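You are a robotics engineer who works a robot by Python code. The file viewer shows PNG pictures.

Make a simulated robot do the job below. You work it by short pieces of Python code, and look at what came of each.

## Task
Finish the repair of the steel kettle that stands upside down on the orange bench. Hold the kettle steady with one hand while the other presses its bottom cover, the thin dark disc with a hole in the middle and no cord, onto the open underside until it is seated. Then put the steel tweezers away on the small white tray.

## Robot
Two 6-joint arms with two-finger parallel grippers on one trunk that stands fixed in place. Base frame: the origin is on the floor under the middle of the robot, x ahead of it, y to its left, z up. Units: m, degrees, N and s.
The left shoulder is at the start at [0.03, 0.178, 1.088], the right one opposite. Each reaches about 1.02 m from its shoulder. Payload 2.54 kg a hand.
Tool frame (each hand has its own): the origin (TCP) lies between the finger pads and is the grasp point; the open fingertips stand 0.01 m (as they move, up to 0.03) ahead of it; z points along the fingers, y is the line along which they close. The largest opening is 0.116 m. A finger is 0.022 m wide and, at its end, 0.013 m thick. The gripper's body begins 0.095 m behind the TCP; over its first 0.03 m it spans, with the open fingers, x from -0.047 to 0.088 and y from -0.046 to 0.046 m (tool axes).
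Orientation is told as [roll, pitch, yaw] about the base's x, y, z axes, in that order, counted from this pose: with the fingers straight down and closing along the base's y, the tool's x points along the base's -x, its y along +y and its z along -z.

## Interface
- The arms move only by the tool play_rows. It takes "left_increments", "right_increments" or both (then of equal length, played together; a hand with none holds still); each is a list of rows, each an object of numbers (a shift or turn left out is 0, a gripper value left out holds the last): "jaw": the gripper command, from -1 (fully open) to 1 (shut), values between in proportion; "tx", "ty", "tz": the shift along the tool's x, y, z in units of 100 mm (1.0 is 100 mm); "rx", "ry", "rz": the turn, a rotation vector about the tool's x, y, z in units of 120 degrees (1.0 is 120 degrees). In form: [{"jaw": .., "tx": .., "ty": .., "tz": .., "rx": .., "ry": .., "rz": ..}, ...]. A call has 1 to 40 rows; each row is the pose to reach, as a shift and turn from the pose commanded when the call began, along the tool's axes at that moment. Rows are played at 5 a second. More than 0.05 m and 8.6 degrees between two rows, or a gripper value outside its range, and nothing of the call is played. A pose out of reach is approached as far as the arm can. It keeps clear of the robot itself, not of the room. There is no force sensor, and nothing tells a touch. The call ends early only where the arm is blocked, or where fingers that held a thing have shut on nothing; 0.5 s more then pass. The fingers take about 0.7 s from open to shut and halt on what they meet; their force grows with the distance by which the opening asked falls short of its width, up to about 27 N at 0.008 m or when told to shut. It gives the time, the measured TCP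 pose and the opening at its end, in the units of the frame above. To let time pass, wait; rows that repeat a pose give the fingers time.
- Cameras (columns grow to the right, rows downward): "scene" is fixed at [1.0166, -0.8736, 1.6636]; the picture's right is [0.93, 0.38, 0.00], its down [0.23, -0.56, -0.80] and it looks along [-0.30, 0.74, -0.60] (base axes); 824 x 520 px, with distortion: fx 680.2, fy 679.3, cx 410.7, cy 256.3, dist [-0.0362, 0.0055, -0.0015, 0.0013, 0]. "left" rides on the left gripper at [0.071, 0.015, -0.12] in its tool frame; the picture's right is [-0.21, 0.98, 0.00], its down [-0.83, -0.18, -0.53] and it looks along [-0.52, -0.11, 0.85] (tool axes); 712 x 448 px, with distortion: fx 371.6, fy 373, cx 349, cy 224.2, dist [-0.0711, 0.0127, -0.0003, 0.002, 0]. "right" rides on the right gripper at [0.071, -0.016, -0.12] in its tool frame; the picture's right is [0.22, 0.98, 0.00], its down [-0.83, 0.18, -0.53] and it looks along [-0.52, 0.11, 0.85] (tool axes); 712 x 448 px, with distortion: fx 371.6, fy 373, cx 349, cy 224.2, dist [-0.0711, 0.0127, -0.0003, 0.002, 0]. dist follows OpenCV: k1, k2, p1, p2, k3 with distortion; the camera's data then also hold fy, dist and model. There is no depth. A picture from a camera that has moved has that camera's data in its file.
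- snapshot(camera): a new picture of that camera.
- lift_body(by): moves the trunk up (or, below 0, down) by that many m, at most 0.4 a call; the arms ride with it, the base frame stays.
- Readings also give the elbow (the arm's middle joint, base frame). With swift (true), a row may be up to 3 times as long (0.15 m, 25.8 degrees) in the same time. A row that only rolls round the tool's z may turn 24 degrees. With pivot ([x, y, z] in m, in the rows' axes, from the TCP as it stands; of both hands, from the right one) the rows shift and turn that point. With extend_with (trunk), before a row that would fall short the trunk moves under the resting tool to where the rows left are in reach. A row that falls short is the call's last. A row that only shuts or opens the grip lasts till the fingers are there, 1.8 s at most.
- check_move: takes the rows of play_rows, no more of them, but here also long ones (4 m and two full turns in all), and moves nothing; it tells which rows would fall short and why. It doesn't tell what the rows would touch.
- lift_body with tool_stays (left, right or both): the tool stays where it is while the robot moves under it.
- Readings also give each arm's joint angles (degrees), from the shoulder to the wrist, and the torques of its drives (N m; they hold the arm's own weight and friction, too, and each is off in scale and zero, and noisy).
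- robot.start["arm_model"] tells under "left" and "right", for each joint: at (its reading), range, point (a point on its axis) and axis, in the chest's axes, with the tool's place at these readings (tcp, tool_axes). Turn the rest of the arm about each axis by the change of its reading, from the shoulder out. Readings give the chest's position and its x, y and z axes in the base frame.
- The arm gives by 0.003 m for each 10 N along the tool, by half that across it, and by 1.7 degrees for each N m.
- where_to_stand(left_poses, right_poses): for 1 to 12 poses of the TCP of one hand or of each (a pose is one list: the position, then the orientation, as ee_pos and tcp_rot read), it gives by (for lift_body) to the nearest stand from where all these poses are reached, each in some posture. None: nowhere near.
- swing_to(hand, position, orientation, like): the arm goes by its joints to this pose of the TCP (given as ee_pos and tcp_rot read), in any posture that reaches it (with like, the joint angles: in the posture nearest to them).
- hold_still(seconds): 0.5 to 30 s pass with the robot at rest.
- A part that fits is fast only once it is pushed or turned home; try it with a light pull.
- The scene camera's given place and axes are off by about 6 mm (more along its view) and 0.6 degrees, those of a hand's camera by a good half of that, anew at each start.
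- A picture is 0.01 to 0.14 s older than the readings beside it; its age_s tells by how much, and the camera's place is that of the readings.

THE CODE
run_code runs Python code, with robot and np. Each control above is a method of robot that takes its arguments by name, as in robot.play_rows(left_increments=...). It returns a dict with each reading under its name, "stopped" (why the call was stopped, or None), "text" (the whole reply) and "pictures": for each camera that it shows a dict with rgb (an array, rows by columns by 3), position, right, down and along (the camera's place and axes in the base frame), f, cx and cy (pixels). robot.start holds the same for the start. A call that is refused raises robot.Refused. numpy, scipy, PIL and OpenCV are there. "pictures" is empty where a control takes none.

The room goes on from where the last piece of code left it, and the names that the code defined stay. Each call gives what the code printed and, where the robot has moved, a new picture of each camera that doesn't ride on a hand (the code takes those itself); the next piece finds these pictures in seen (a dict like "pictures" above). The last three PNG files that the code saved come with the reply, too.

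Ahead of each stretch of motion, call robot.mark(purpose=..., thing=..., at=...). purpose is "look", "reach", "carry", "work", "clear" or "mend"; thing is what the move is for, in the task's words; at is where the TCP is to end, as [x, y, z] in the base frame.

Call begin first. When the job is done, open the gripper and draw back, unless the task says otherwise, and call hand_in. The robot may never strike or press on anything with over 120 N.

Request:
begin()

```text
The code runs in /workdir/runs/start0.
t: 0.0
left_ee_pos: [0.4668, 0.2707, 1.1034]
left_tcp_rot: [0.0, 0.1, 0.1]
left_finger_gap: 0.1159
left_joint angles: [12.0, 4.9, 0.0, 105.8, 0.0, 89.9, -12.0]
left_joint torques: [0.14, -14.97, -0.54, -14.2, 0.0, 0.06, -0.13]
left_elbow: [0.0557, 0.1867, 1.443]
right_ee_pos: [0.4177, -0.1919, 1.0818]
right_tcp_rot: [0.0, 0.1, -0.1]
right_finger_gap: 0.1161
right_joint angles: [2.2, -3.3, 0.0, 110.1, 0.0, 89.9, -2.2]
right_joint torques: [-0.32, -11.6, 0.21, -11.59, 0.1, 0.03, -0.12]
right_elbow: [0.0093, -0.1767, 1.4412]
trunk travel left (down, up): [-0.136, 0.404]
chest position: [0.003, 0.0004, 1.086]
chest axes: [[1.0, 0.0004, -0.002], [-0.0004, 1.0, -0.0002], [0.002, 0.0002, 1.0]]
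at 0 s; pictures: scene
```

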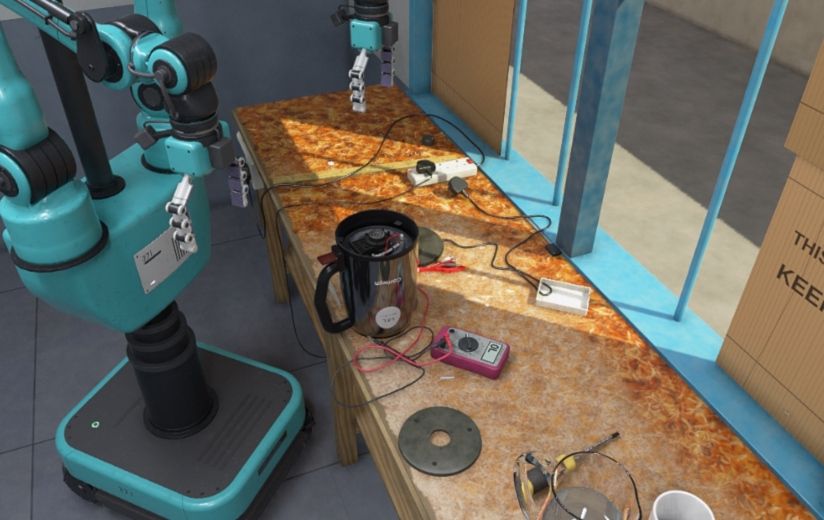

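```python
from PIL import Image
import cv2
print(robot.start.keys())
print(robot.start['arm_model'])
P={}
for c in ['scene','left','right']:
    r=robot.snapshot(camera=c)
    P[c]=r['pictures'][c]
    print(c,{k:v for k,v in P[c].items() if k!='rgb'})
    im=Image.fromarray(P[c]['rgb']); im=im.resize((im.width*2,im.height*2),Image.LANCZOS); im.save(c+'.png')
```

```text
dict_keys(['stopped', 'text', 't', 'left_ee_pos', 'left_tcp_rot', 'left_finger_gap', 'left_joint angles', 'left_joint torques', 'left_elbow', 'right_ee_pos', 'right_tcp_rot', 'right_finger_gap', 'right_joint angles', 'right_joint torques', 'right_elbow', 'trunk travel left (down, up)', 'chest position', 'chest axes', 'pictures', 'arm_model'])
{'left': {'at': [12.03, 4.9, 0.0, 105.76, 0.01, 89.94, -12.01], 'range': [[-129.0, 129.0], [-52.0, 84.0], [0.0, 0.0], [28.0, 167.0], [-164.0, 164.0], [-115.0, 115.0], [-172.0, 172.0]], 'point': [[0.0281, 0.178, -0.1623], [0.0278, 0.1779, 0.0014], [0.0364, 0.1798, 0.1071], [0.0566, 0.1841, 0.3538], [0.364, 0.2496, 0.2657], [0.4618, 0.2705, 0.2659], [0.462, 0.2705, 0.2009]], 'axis': [[-0.002, -0.0002, 1.0], [0.0, 0.0, 0.0], [0.0, 0.0, 0.0], [0.0, 0.0, 0.0], [-0.978, -0.2085, -0.002], [-0.2085, 0.978, -0.0004], [-0.0032, -0.0002, 1.0]], 'slides': [False, False, False, False, False, False, False], 'tcp': [0.4625, 0.2705, 0.0209], 'tool_axes': [[-1.0, -0.0005, -0.0032], [-0.0004, 1.0, 0.0002], [0.0032, 0.0002, -1.0]]}, 'right': {'at': [2.19, -3.31, 0.0, 110.11, 0.0, 89.94, -2.21], 'range': [[-129.0, 129.0], [-52.0, 84.0], [0.0, 0.0], [28.0, 167.0], [-164.0, 164.0], [-115.0, 115.0], [-172.0, 172.0]], 'point': [[0.0281, -0.1783, -0.1624], [0.0278, -0.1783, 0.0013], [0.0214, -0.1781, 0.1072], [0.0066, -0.1776, 0.3543], [0.3131, -0.1893, 0.2427], [0.4131, -0.1932, 0.2429],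 [0.4133, -0.1931, 0.1779]], 'axis': [[0.002, 0.0002, -1.0], [0.0, 0.0, 0.0], [0.0, 0.0, 0.0], [0.0, 0.0, 0.0], [0.9993, -0.0382, 0.002], [0.0382, 0.9993, 0.0002], [0.0032, 0.0001, -1.0]], 'slides': [False, False, False, False, False, False, False], 'tcp': [0.4138, -0.1931, -0.0021], 'tool_axes': [[-1.0, -0.0004, -0.0032], [-0.0004, 1.0, 0.0001], [0.0032, 0.0001, -1.0]]}}
scene {'position': array([ 1.0166, -0.8736,  1.6636]), 'right': array([0.9256, 0.3784, 0.    ]), 'down': array([ 0.2275, -0.5564, -0.7992]), 'along': array([-0.3024,  0.7397, -0.6011]), 'f': 680.2, 'cx': 410.7, 'cy': 256.3, 'fy': 679.3, 'dist': array([-0.0362,  0.0055, -0.0015,  0.0013,  0.    ]), 'model': 'radial', 'age_s': 0.034}
left {'position': array([0.3962, 0.2852, 1.2236]), 'right': array([2.136e-01, 9.769e-01, 8.000e-04]), 'down': array([ 0.8274, -0.1813,  0.5316]), 'along': array([ 0.5195, -0.1129, -0.847 ]), 'f': 371.6, 'cx': 349.0, 'cy': 224.2, 'fy': 373.0, 'dist': array([-0.0711,  0.0127, -0.0003,  0.002 ,  0.    ]), 'model': 'radial', 'age_s': 0.029}
right {'position': array([ 0.3481, -0.2074,  1.2025]), 'right': array([-2.158e-01,  9.764e-01,  8.000e-04]), 'down': array([0.8266, 0.1822, 0.5326]), 'along': array([ 0.5199,  0.1157, -0.8464]), 'f': 371.6, 'cx': 349.0, 'cy': 224.2, 'fy': 373.0, 'dist': array([-0.0711,  0.0127, -0.0003,  0.002 ,  0.    ]), 'model': 'radial', 'age_s': 0.035}
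at 0 s; pictures: scene.png, left.png, right.png
```

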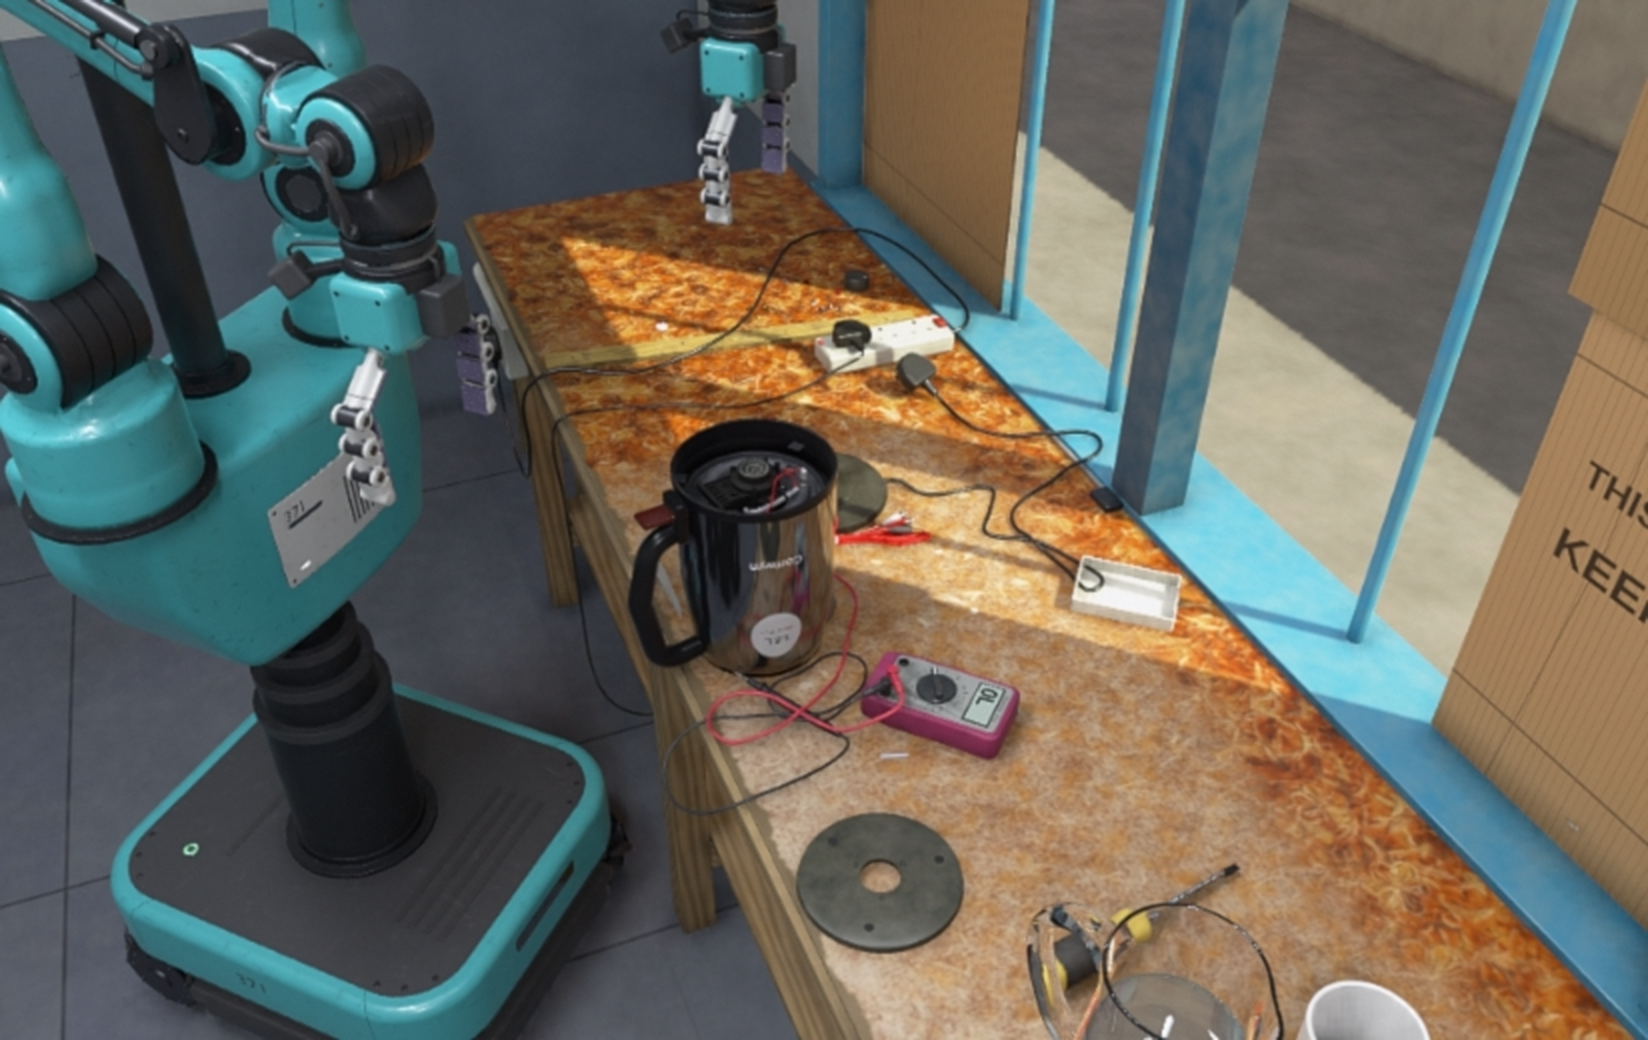

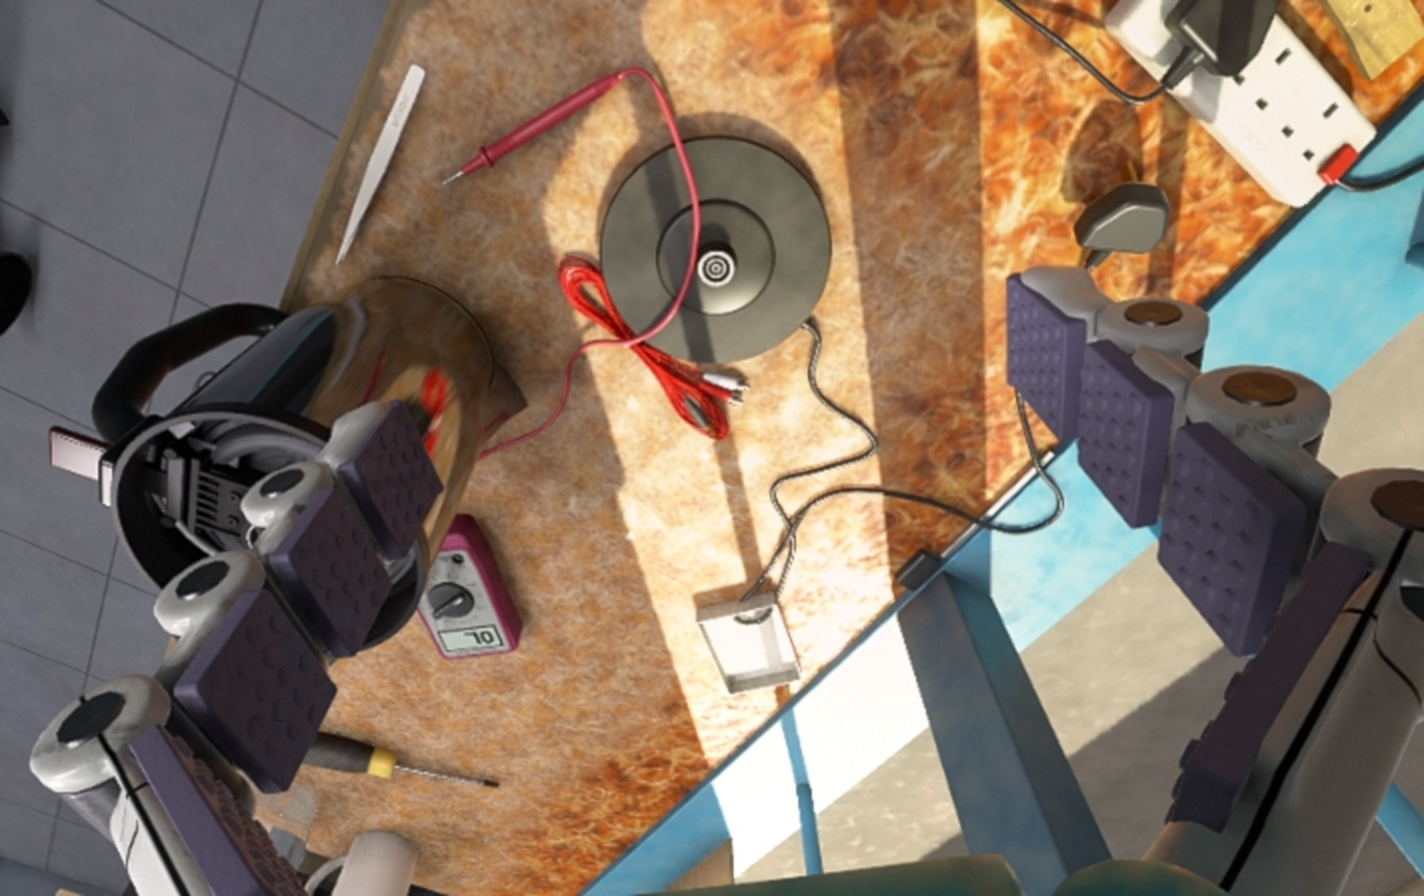

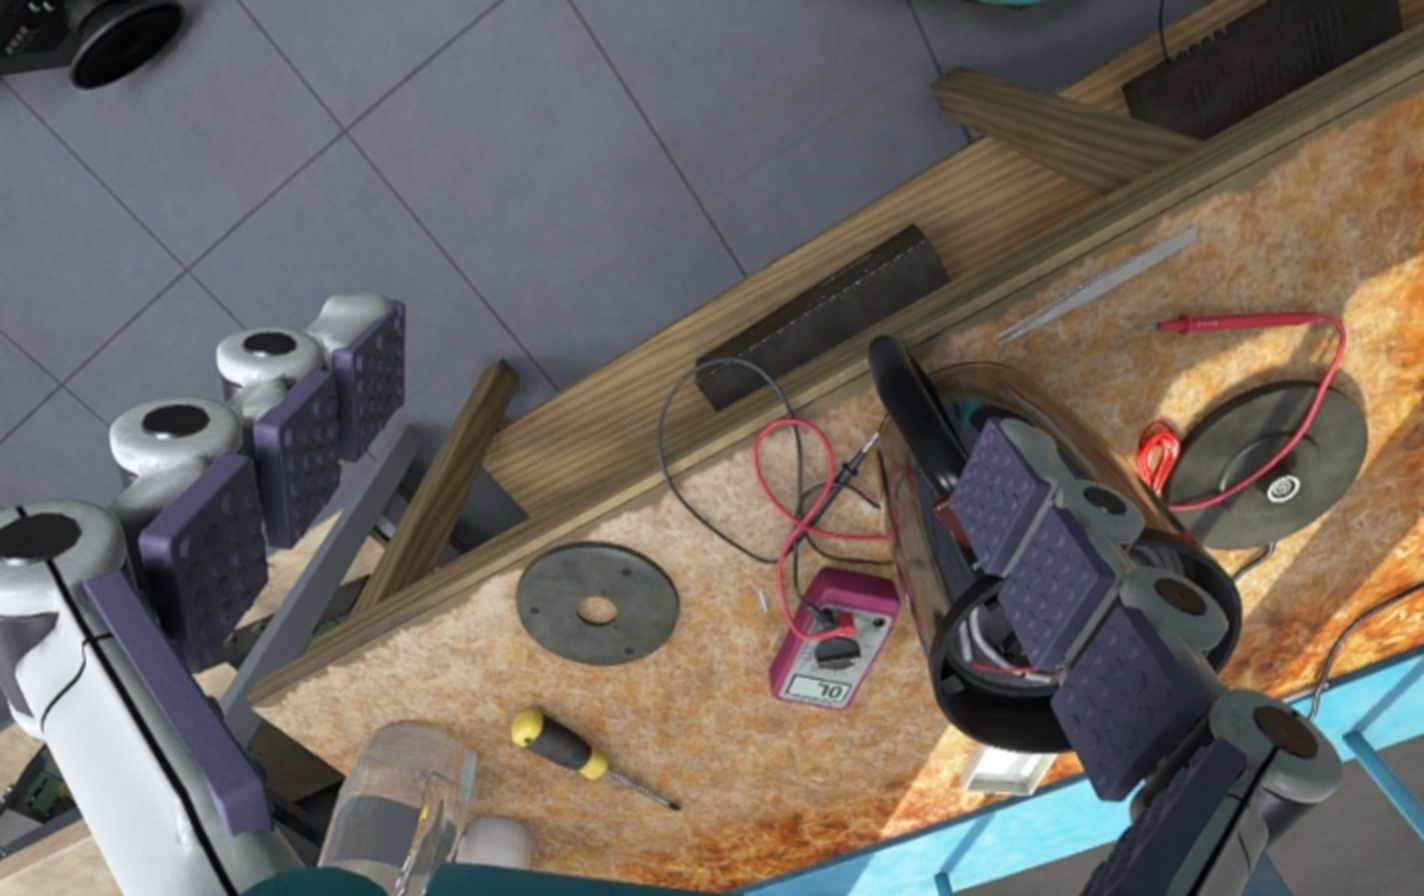

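```python
from scipy.spatial.transform import Rotation as Rot
from scipy.optimize import least_squares
def K(p): return np.array([[p['f'],0,p['cx']],[0,p.get('fy',p['f']),p['cy']],[0,0,1.]])
def Rc(p):
    R=np.array([p['right'],p['down'],p['along']]).T
    u,s,vt=np.linalg.svd(R); return u@vt
def ray(p,uv):
    n=cv2.undistortPoints(np.array(uv,float).reshape(-1,1,2),K(p),np.array(p['dist'])).reshape(-1,2)
    d=np.c_[n,np.ones(len(n))]@Rc(p).T
    d/=np.linalg.norm(d,axis=1)[:,None]
    return d[0] if np.ndim(uv)==1 else d
def proj(p,X):
    X2=np.atleast_2d(np.array(X,float))
    q=(X2-p['position'])@Rc(p)
    uv=cv2.projectPoints(q.reshape(-1,1,3),np.zeros(3),np.zeros(3),K(p),np.array(p['dist']))[0].reshape(-1,2)
    return uv[0] if np.ndim(X)==1 else uv
def onz(p,uv,z):
    d=ray(p,uv); o=np.array(p['position'])
    return o+d*((z-o[2])/d[...,2])[...,None] if np.ndim(uv)>1 else o+d*(z-o[2])/d[2]
def tri(obs):
    A=np.zeros((3,3));b=np.zeros(3)
    for p,uv in obs:
        d=ray(p,uv);M=np.eye(3)-np.outer(d,d);A+=M;b+=M@p['position']
    X=np.linalg.solve(A,b)
    return X,[np.round(proj(p,X)-uv,1) for p,uv in obs]
def crop(p,box,s,name,marks=None,gain=1.0,gam=1.0):
    a=p['rgb'].astype(float)/255
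    a=(np.clip(a*gain,0,1)**gam*255).astype(np.uint8)
    x0,y0,x1,y1=box
    im=cv2.resize(a[y0:y1,x0:x1],None,fx=s,fy=s,interpolation=cv2.INTER_CUBIC)
    im=np.ascontiguousarray(im)
    st=10 if s>=6 else (20 if s>=3 else 50)
    for x in range((x0//st+1)*st,x1,st):
        X=int((x-x0+.5)*s); cv2.line(im,(X,0),(X,8),(255,255,0),1); cv2.putText(im,str(x),(X-12,20),0,0.4,(255,255,0),1)
    for y in range((y0//st+1)*st,y1,st):
        Y=int((y-y0+.5)*s); cv2.line(im,(0,Y),(8,Y),(255,255,0),1); cv2.putText(im,str(y),(10,Y+4),0,0.4,(255,255,0),1)
    if marks is not None:
        for m in marks:
            cv2.circle(im,(int((m[0]-x0+.5)*s),int((m[1]-y0+.5)*s)),1,(0,255,0),-1)
    Image.fromarray(im).save(name)
S,L,Rr=P['scene'],P['left'],P['right']
h=lambda u,v:((u-.5)/2,(v-.5)/2)
np.set_printoptions(precision=4,suppress=True)
print('disc hole',tri([(S,h(880,876)),(Rr,h(597,609))]))
print('screwdriver tip',tri([(S,h(1236,868)),(Rr,h(679,807)),(L,h(498,784))]))
print('knob',tri([(S,h(937,685)),(Rr,h(838,652)),(L,h(451,601))]))
print('tw tip',tri([(Rr,h(999,341)),(L,h(338,262))]))
print('tw end',tri([(Rr,h(1195,235)),(L,h(418,67))]))
print('base c',tri([(Rr,h(1283,489)),(L,h(716,268))]))
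print('probe tip',tri([(Rr,h(1160,326)),(L,h(463,171))]))
crop(S,(300,190,460,350),6,'a.png',gam=0.7)
crop(S,(380,390,500,490),8,'b.png')
crop(Rr,(240,250,360,350),8,'c.png')
```

```text
disc hole (array([ 0.7921, -0.1958,  0.7549]), [array([ 0.6, -0.6]), array([-0.6, -0.7])])
screwdriver tip (array([ 1.0589, -0.0759,  0.7519]), [array([-1.9, -0.9]), array([-2.2, -1.2]), array([2.3, 1.4])])
knob (array([0.769 , 0.001 , 0.7845]), [array([-2.2,  0.7]), array([-0.3, -0.2]), array([2., 2.])])
tw tip (array([0.4935, 0.0253, 0.7618]), [array([ 0.9, -2. ]), array([0.4, 2.2])])
tw end (array([0.4001, 0.1197, 0.7563]), [array([ 1.9, -3.1]), array([0.9, 3.8])])
base c (array([0.5444, 0.2643, 0.7852]), [array([ 1. , -1.9]), array([0.2, 2.5])])
probe tip (array([0.4596, 0.1259, 0.7609]), [array([ 1.2, -2.2]), array([0.5, 2.6])])
at 0 s; pictures: a.png, b.png, c.png
```

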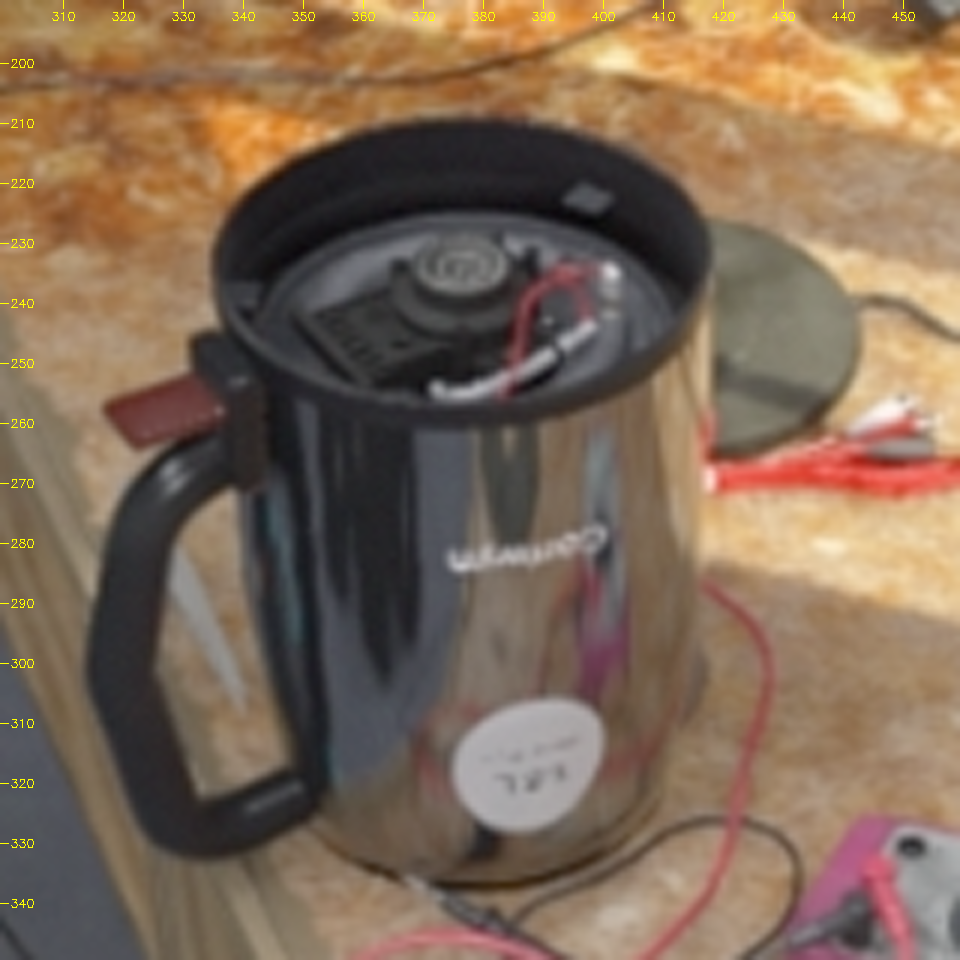

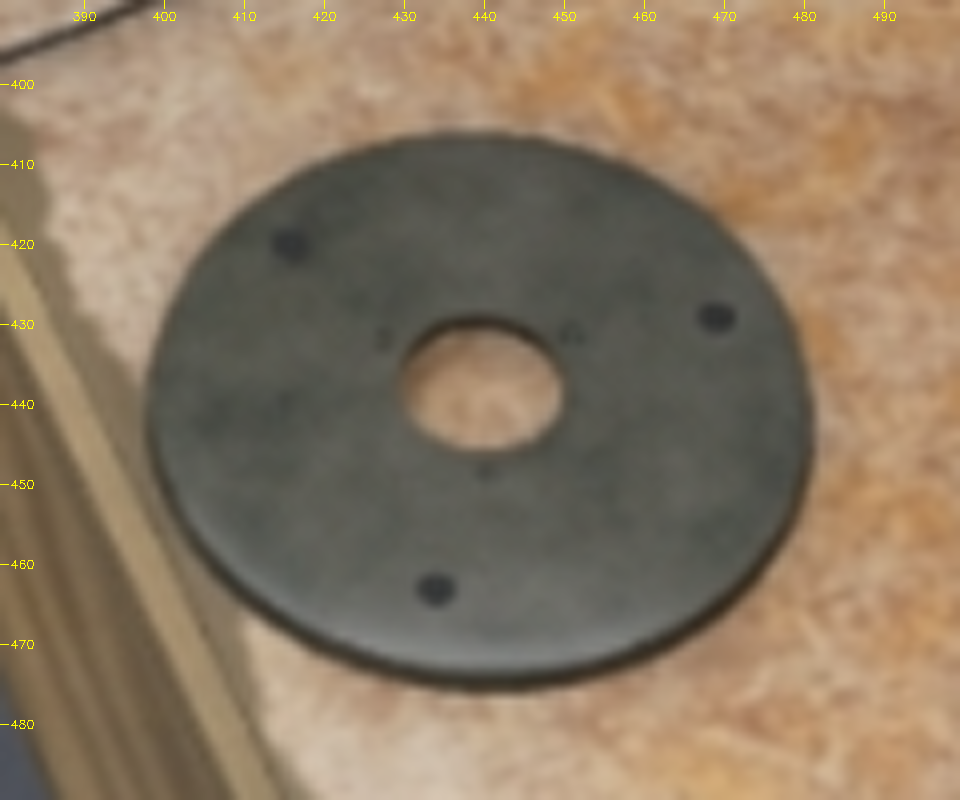

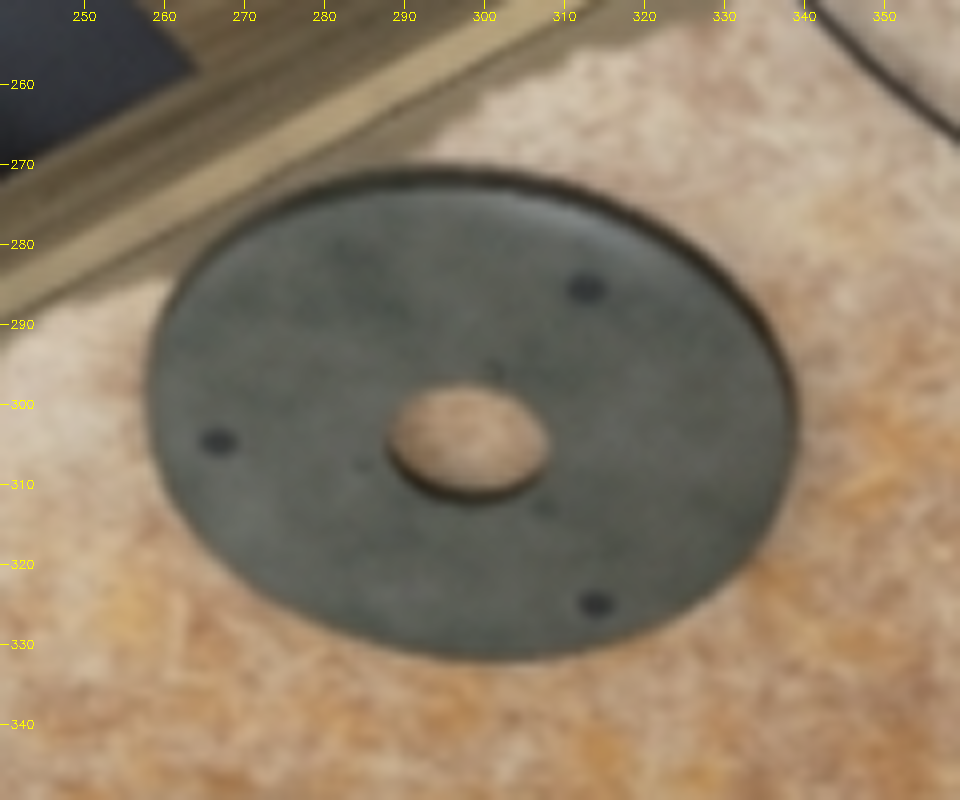

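```python
crop(L,(10,120,280,340),4,'a.png',gam=0.6)
crop(Rr,(420,150,650,410),4,'b.png',gam=0.6)
crop(S,(500,240,620,340),8,'c.png')
```

```text
at 0 s; pictures: a.png, b.png, c.png
```

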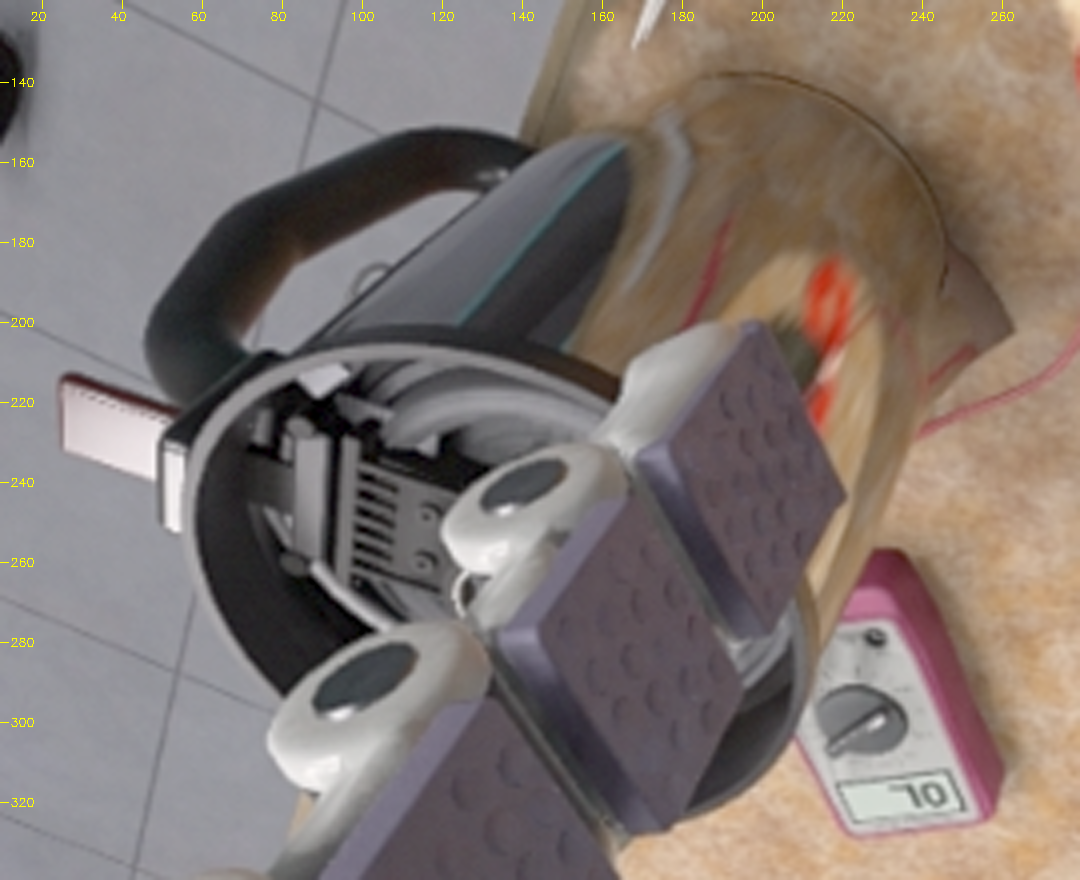

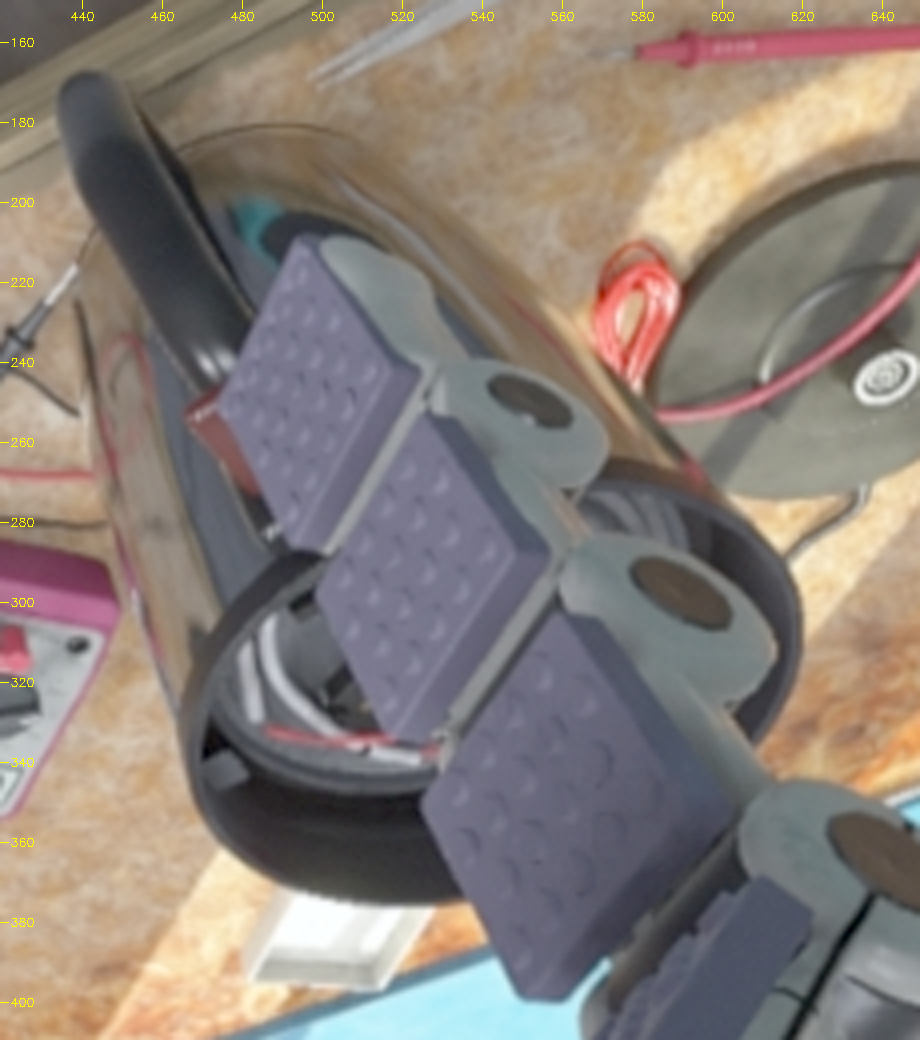

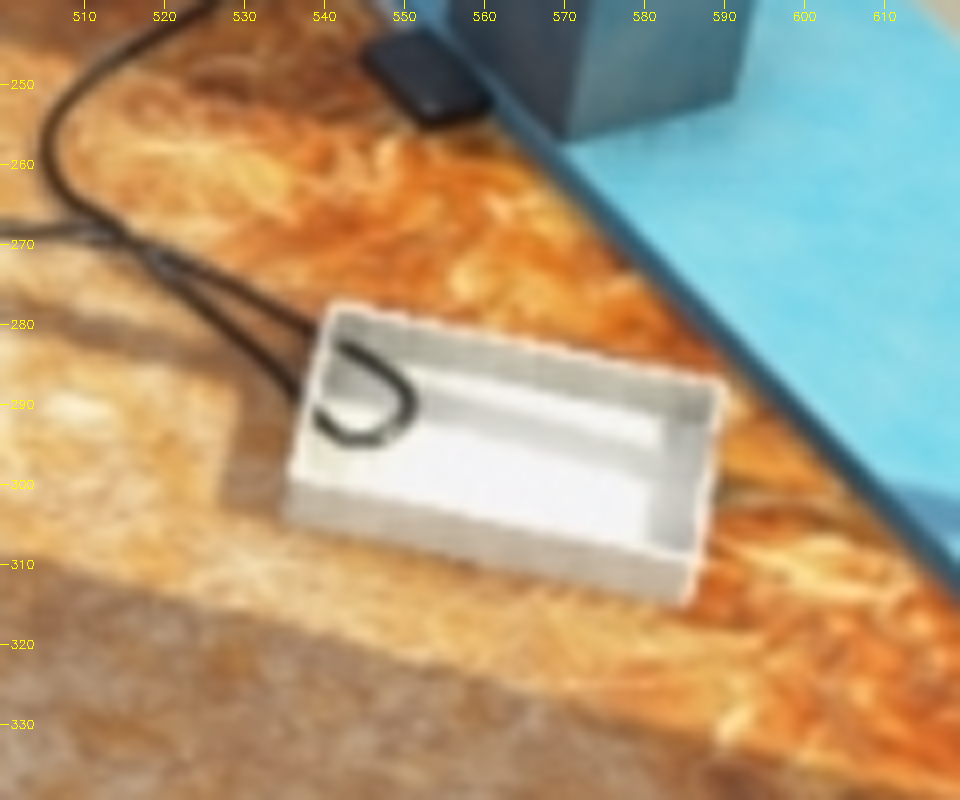

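```python
def ortho(p,z,x0,x1,y0,y1,res):
    # image: up = +x, left=+y
    xs=np.arange(x1,x0,-res); ys=np.arange(y1,y0,-res)
    X,Y=np.meshgrid(xs,ys,indexing='ij')
    W=np.stack([X,Y,np.full_like(X,z)],-1).reshape(-1,3)
    q=(W-p['position'])@Rc(p)
    x=q[:,0]/q[:,2];y=q[:,1]/q[:,2];r2=x*x+y*y
    k1,k2,p1,p2,k3=p['dist']
    f=1+k1*r2+k2*r2*r2
    u=(x*f+2*p1*x*y+p2*(r2+2*x*x))*p['f']+p['cx']; v=(y*f+p1*(r2+2*y*y)+2*p2*x*y)*p['fy']+p['cy']
    bad=(q[:,2]<0.01)|(r2>2.5); u[bad]=-10
    return cv2.remap(p['rgb'],u.reshape(X.shape).astype(np.float32),v.reshape(X.shape).astype(np.float32),cv2.INTER_CUBIC)
def grid(im,x0,x1,y0,y1,res,st=0.1):
    im=im.copy()
    for x in np.arange(np.ceil(x0/st)*st,x1,st):
        r=int(round((x1-x)/res)); cv2.line(im,(0,r),(12,r),(255,255,0),1); cv2.putText(im,'%.2f'%x,(14,r+4),0,0.4,(255,255,0),1)
        for y in np.arange(np.ceil(y0/st)*st,y1,st):
            c=int(round((y1-y)/res)); cv2.drawMarker(im,(c,r),(0,255,255),0,5,1)
    for y in np.arange(np.ceil(y0/st)*st,y1,st):
        c=int(round((y1-y)/res)); cv2.line(im,(c,0),(c,12),(255,255,0),1); cv2.putText(im,'%.2f'%y,(c-14,24),0,0.4,(255,255,0),1)
    return im
B=(0.25,1.15,-0.4,0.6,0.001)
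for n,p in zip('abc',(S,L,Rr)):
    Image.fromarray(grid(ortho(p,0.753,*B),*B)).save(n+'.png')
```

```text
at 0 s; pictures: a.png, b.png, c.png
```

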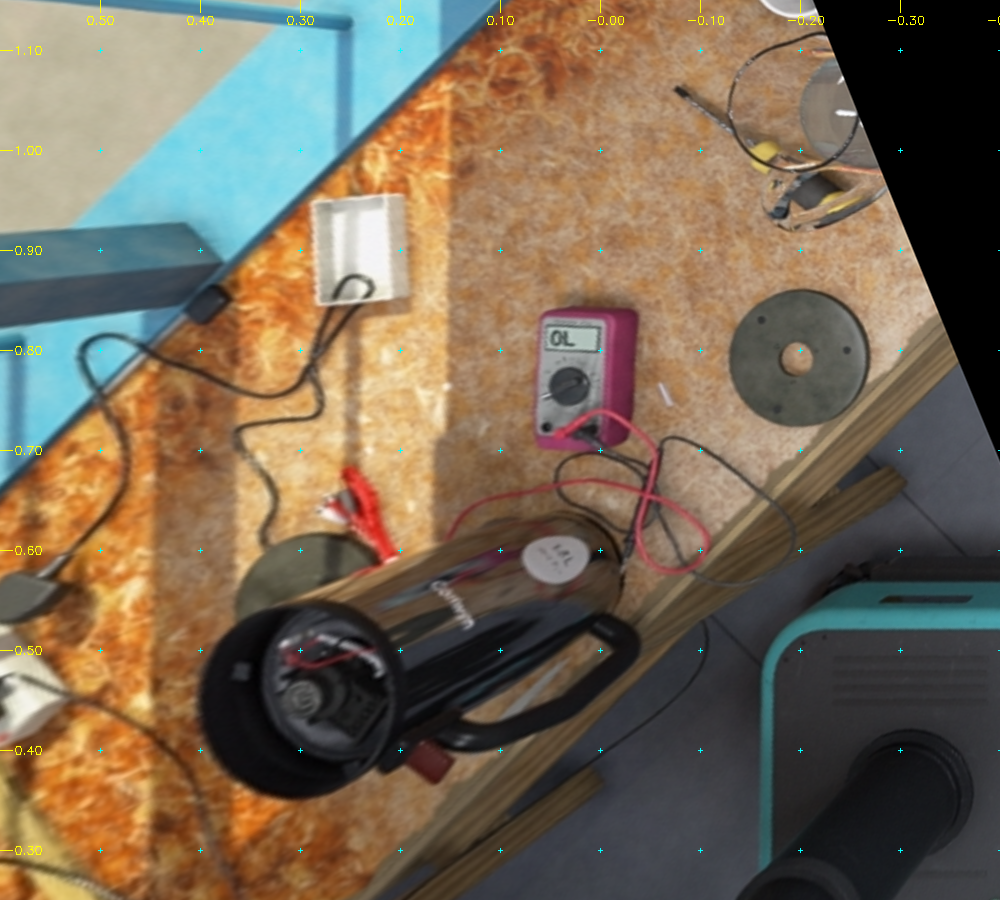

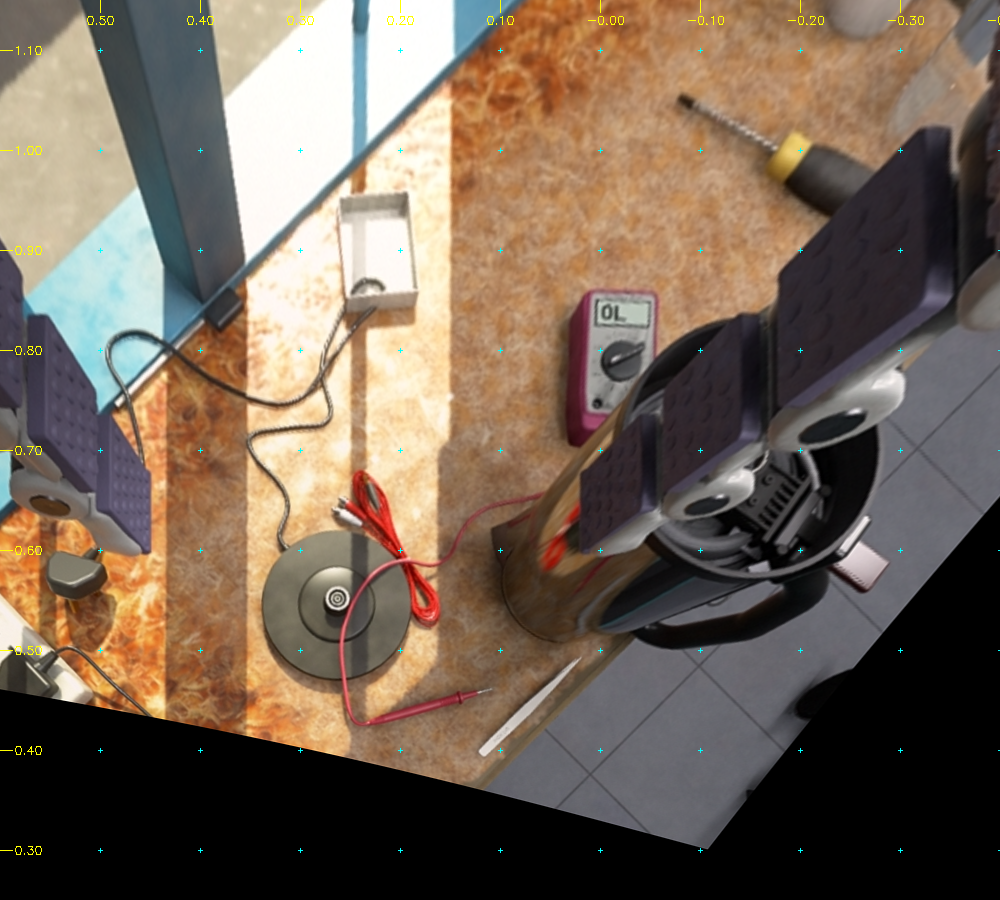

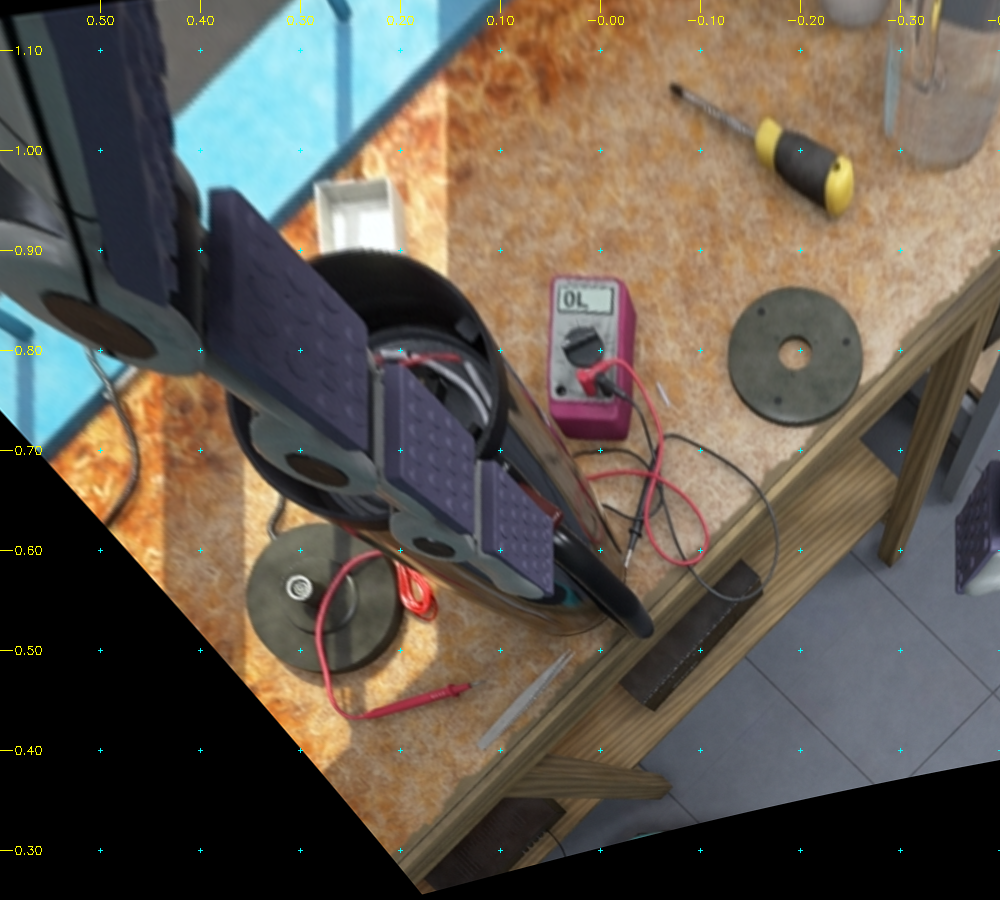

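```python
def hp(im,s1=1.2,s2=7):
    g=np.log(im.astype(np.float32)+8)
    g=g[...,2]*0.6+g[...,1]*0.4
    return cv2.GaussianBlur(g,(0,0),s1)-cv2.GaussianBlur(g,(0,0),s2)
def benchmask(im):
    a=im.astype(float); return ((a[...,0]>110)&(a[...,0]>a[...,2]*1.08)&(a[...,1]>a[...,2]*0.97)&(a[...,1]>55)).astype(np.uint8)
def matches(pa,pb,z,B,w=22,sr=14,step=22,thr=0.62,s1=1.2,s2=7):
    x0,x1,y0,y1,res=B
    A=ortho(pa,z,*B);Bm=ortho(pb,z,*B); a=hp(A,s1,s2);b=hp(Bm,s1,s2); ma=benchmask(A);mb=benchmask(Bm)
    out=[]
    for r in range(w+sr,a.shape[0]-w-sr,step):
        for c in range(w+sr,a.shape[1]-w-sr,step):
            if ma[r-w:r+w+1,c-w:c+w+1].mean()<0.985 or mb[r-w:r+w+1,c-w:c+w+1].mean()<0.985: continue
            m=cv2.matchTemplate(b[r-w-sr:r+w+sr+1,c-w-sr:c+w+sr+1],a[r-w:r+w+1,c-w:c+w+1],cv2.TM_CCOEFF_NORMED)
            i,j=np.unravel_index(m.argmax(),m.shape)
            if m[i,j]<thr or min(i,j)<1 or max(i,j)>2*sr-1: continue
            Hs=np.array([[m[i+1,j]+m[i-1,j]-2*m[i,j],(m[i+1,j+1]+m[i-1,j-1]-m[i+1,j-1]-m[i-1,j+1])/4],[0,m[i,j+1]+m[i,j-1]-2*m[i,j]]]);Hs[1,0]=Hs[0,1]
            ev=np.linalg.eigvalsh(-Hs)
            if ev[0]<0.2*ev[1]: continue
            d=-np.linalg.solve(Hs,[(m[i+1,j]-m[i-1,j])/2,(m[i,j+1]-m[i,j-1])/2])
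            Xa=np.array([x1-r*res,y1-c*res,z]);Xb=np.array([x1-(r+i-sr+d[0])*res,y1-(c+j-sr+d[1])*res,z])
            out.append((proj(pa,Xa),proj(pb,Xb),Xa,Xb-Xa,m[i,j]))
    return out
M={}
for na,nb in (('scene','left'),('scene','right'),('left','right')):
    M[na,nb]=matches(P[na],P[nb],0.753,B)
    print(na,nb,len(M[na,nb]))
    for m in M[na,nb][::6]: print(m[2][:2],m[3][:2]*1000,round(m[4],2))
```

```text
scene left 118
[ 1.07  -0.184] [-12.0191   8.0471] 0.64
[ 0.938 -0.096] [-13.3561   4.264 ] 0.96
[0.916 0.036] [-13.2738   1.4706] 0.97
[ 0.916 -0.096] [-12.8905   4.0834] 0.97
[0.894 0.08 ] [-12.8063   0.2185] 0.97
[ 0.894 -0.052] [-11.7464   3.1027] 0.87
[0.872 0.124] [-12.4476  -1.3895] 0.94
[ 0.872 -0.118] [-11.3907   3.9683] 0.79
[0.85 0.08] [-11.8877  -0.3526] 0.93
[0.806 0.212] [-11.4232  -4.732 ] 0.71
[0.784 0.212] [-10.0431  -5.1809] 0.71
[0.762 0.234] [-9.9472 -5.5862] 0.89
[0.762 0.102] [-9.9657 -2.033 ] 0.95
[0.74  0.124] [-9.4063 -2.6882] 0.96
[0.718 0.146] [-8.7037 -3.6281] 0.96
[0.696 0.212] [-7.0407 -6.0785] 0.75
[0.674 0.3  ] [-7.3611 -9.4536] 0.76
[0.652 0.388] [ -7.2248 -11.6337] 0.9
[0.63  0.366] [ -6.697  -11.1811] 0.83
[0.564 0.432] [ -4.7911 -13.4806] 0.85
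scene right 187
[1.114 0.08 ] [-6.1041  5.7796] 0.92
[ 1.114 -0.052] [-5.9324  8.0064] 0.93
[1.092 0.036] [-6.2333  6.4248] 0.91
[ 1.092 -0.096] [-3.8744  8.1982] 0.74
[1.07  0.036] [-6.0465  5.8488] 0.94
[1.048 0.102] [-6.015   4.5517] 0.95
[ 1.048 -0.03 ] [-5.5513  6.7998] 0.94
[1.026 0.08 ] [-5.8563  4.4579] 0.92
[ 1.026 -0.052] [-5.4188  6.69  ] 0.94
[1.004 0.102] [-5.5314  3.6514] 0.93
[ 1.004 -0.03 ] [-5.2056  5.9991] 0.95
[0.982 0.124] [-5.6448  2.6925] 0.94
[ 0.982 -0.008] [-5.0218  5.1857] 0.95
[0.96  0.168] [-4.9422  1.4789] 0.82
[0.96  0.036] [-5.1415  4.2177] 0.96
[ 0.96  -0.096] [-4.4559  6.3804] 0.95
[0.938 0.102] [-4.8896  2.4852] 0.97
[ 0.938 -0.03 ] [-4.5381  4.9758] 0.97
[0.916 0.146] [-4.4557  1.153 ] 0.83
[0.916 0.014] [-4.4934  3.8447] 0.96
[ 0.916 -0.118] [-3.9832  6.1896] 0.96
[0.894 0.036] [-3.5422  3.0504] 0.81
[ 0.894 -0.118] [-3.7655  5.9978] 0.96
[ 0.894 -0.25 ] [-3.4843  8.2059] 0.95
[ 0.872 -0.096] [-3.4272  5.2118] 0.95
[ 0.85  -0.096] [-3.2042  4.8323] 0.97
[ 0.806 -0.074] [-2.7172  3.7447] 0.97
[ 0.74  -0.096] [-0.9417  3.1027] 0.94
[0.674 0.432] [-2.0019 -8.7463] 0.96
[0.63  0.454] [ -1.0746 -10.519 ] 0.88
[0.608 0.41 ] [ -0.3668 -10.0543] 0.94
[0.344 0.212] [  6.2494 -10.512 ] 0.95
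left right 173
[1.114 0.058] [11.2272  3.2913] 0.95
[ 1.114 -0.074] [10.3755  2.5327] 0.91
[1.092 0.08 ] [10.8939  3.2962] 0.96
[ 1.092 -0.052] [10.6863  2.6032] 0.94
[ 1.092 -0.184] [10.1887  2.3129] 0.96
[1.07  0.058] [10.615   3.0127] 0.96
[ 1.07 -0.14] [10.1345  2.4579] 0.9
[1.048 0.124] [10.4397  3.4757] 0.96
[ 1.048 -0.008] [10.392   2.6772] 0.95
[ 1.048 -0.25 ] [9.8405 2.3645] 0.94
[1.026 0.036] [10.181   2.7064] 0.97
[1.004 0.146] [10.3979  3.7456] 0.87
[1.004 0.014] [9.826  2.5686] 0.97
[0.982 0.124] [9.7325 3.3456] 0.93
[ 0.982 -0.008] [9.6482 2.2752] 0.95
[0.96  0.124] [9.2201 3.1982] 0.94
[ 0.96  -0.008] [9.3272 2.1551] 0.96
[ 0.96 -0.14] [8.9995 2.2388] 0.94
[0.938 0.014] [9.0721 2.2703] 0.97
[ 0.938 -0.118] [9.252  1.9617] 0.97
[0.916 0.08 ] [8.876  2.2244] 0.98
[ 0.916 -0.052] [8.8936 1.8311] 0.97
[0.894 0.124] [8.6383 2.5289] 0.96
[ 0.894 -0.008] [8.6661 1.9441] 0.96
[ 0.894 -0.14 ] [8.7617 1.7778] 0.97
[ 0.872 -0.14 ] [8.6843 1.6664] 0.95
[0.652 0.41 ] [6.094  2.6755] 0.96
[0.608 0.41 ] [5.6955 2.3677] 0.97
[0.52  0.146] [5.5556 0.9286] 0.66
at 0 s; pictures: none, as the robot has not moved
```

```python
V={'s0':('scene',S),'l0':('left',L),'r0':('right',Rr)}
cams=['scene','left','right']
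corr={c:np.zeros(6) for c in cams}; ZB=0.753
vcorr={}
def fix(p,c,cr=None,extra=None):
    cr=corr[c] if cr is None else cr
    if extra is not None: cr=cr+extra
    R=Rc(p); q=dict(p); q['position']=np.array(p['position'])+R@cr[:3]
    R2=R@Rot.from_rotvec(cr[3:]).as_matrix()
    q['right'],q['down'],q['along']=R2.T
    return q
def F(n): return fix(V[n][1],V[n][0],extra=vcorr.get(n))
MM={}
def addm(a,b,B=B,**kw):
    m=matches(F(a),F(b),ZB,B,**kw)
    if len(m)>=3: MM[a,b]=(np.array([x[0] for x in m]),np.array([x[1] for x in m]))
    print(a,b,len(m), np.median([x[3] for x in m],0)*1000 if m else '')
def BA():
    global ZB
    hv=[n for n in V if V[n][0]!='scene' and any(n in k for k in MM)]
    def unpack(x):
        return {c:x[6*i:6*i+6] for i,c in enumerate(cams)},x[18],{n:x[19+6*i:25+6*i] for i,n in enumerate(hv)}
    def res(x):
        cr,z,vc=unpack(x); r=[]
        for (a,b),(ua,ub) in MM.items():
            pa=fix(V[a][1],V[a][0],cr[V[a][0]],vc.get(a));pb=fix(V[b][1],V[b][0],cr[V[b][0]],vc.get(b))
            d=((onz(pa,ua,z)-onz(pb,ub,z))[:,:2]/0.0004).ravel()
            d=np.sign(d)*np.sqrt(np.log1p(d*d))
            r.append(d*min(1,np.sqrt(40/len(ua))))
        for c in cams:
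            s=1 if c=='scene' else 0.55
            r.append(cr[c][:3]/(np.array([.004,.004,.007])*s)); r.append(cr[c][3:]/np.radians(0.45*s))
        for n in hv:
            r.append(vc[n][:3]/0.0005); r.append(vc[n][3:]/np.radians(0.08))
        return np.concatenate(r)
    x0=np.concatenate([corr[c] for c in cams]+[[ZB]]+[vcorr.get(n,np.zeros(6)) for n in hv])
    s=least_squares(res,x0,x_scale=0.001)
    cr,ZB,vc=unpack(s.x); corr.update(cr); vcorr.update(vc)
    sd=np.sqrt(np.diag(np.linalg.inv(s.jac.T@s.jac)))
    print('ZB',ZB,'+-',sd[18],'cost',s.cost)
    for i,c in enumerate(cams): print(c,corr[c][:3]*1000,np.degrees(corr[c][3:]),'sd',sd[6*i:6*i+3]*1000,np.degrees(sd[6*i+3:6*i+6]))
    for (a,b),(ua,ub) in MM.items(): print(a,b,'med err mm',round(np.median(np.linalg.norm(onz(F(a),ua,ZB)-onz(F(b),ub,ZB),axis=1))*1000,2))
for it in range(2):
    for a,b in (('s0','l0'),('s0','r0'),('l0','r0')): addm(a,b,thr=0.8)
    BA()
```

```text
s0 l0 100 [-10.575   -2.3656   0.    ]
s0 r0 172 [-4.6817  4.8183  0.    ]
l0 r0 172 [9.4298 2.3684 0.    ]
ZB 0.7449777588641103 +- 0.002755905870081765 cost 23.45140893997794
scene [ 0.1062 -3.8827  7.2468] [-0.5366 -0.0134 -0.4118] sd [2.7993 2.4918 5.2269] [0.0554 0.1067 0.0883]
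left [1.6335 1.7952 2.0317] [-0.1209  0.2296 -0.0711] sd [1.9529 1.6918 2.4976] [0.0888 0.1032 0.1266]
right [-1.9604 -2.3355 -1.2812] [ 0.1189 -0.1938  0.0507] sd [1.7151 1.5924 2.4033] [0.0822 0.1098 0.1264]
s0 l0 med err mm 0.18
s0 r0 med err mm 0.14
l0 r0 med err mm 0.14
s0 l0 212 [-0.0093  0.0376  0.    ]
s0 r0 173 [-0.0094 -0.0018  0.    ]
l0 r0 169 [ 0.0116 -0.0245  0.    ]
ZB 0.7449809879942849 +- 0.0027559325210922067 cost 21.495086831032854
scene [ 0.0391 -3.9538  7.155 ] [-0.5369 -0.0112 -0.412 ] sd [2.7885 2.4853 5.2184] [0.0542 0.1061 0.0873]
left [1.6723 1.775  2.13  ] [-0.123   0.2272 -0.072 ] sd [1.9507 1.6914 2.4924] [0.0873 0.1026 0.1264]
right [-1.9988 -2.3243 -1.3076] [ 0.1202 -0.1881  0.0483] sd [1.7137 1.5929 2.3982] [0.0818 0.1085 0.1263]
s0 l0 med err mm 0.14
s0 r0 med err mm 0.11
l0 r0 med err mm 0.13
at 0 s; pictures: none, as the robot has not moved
```

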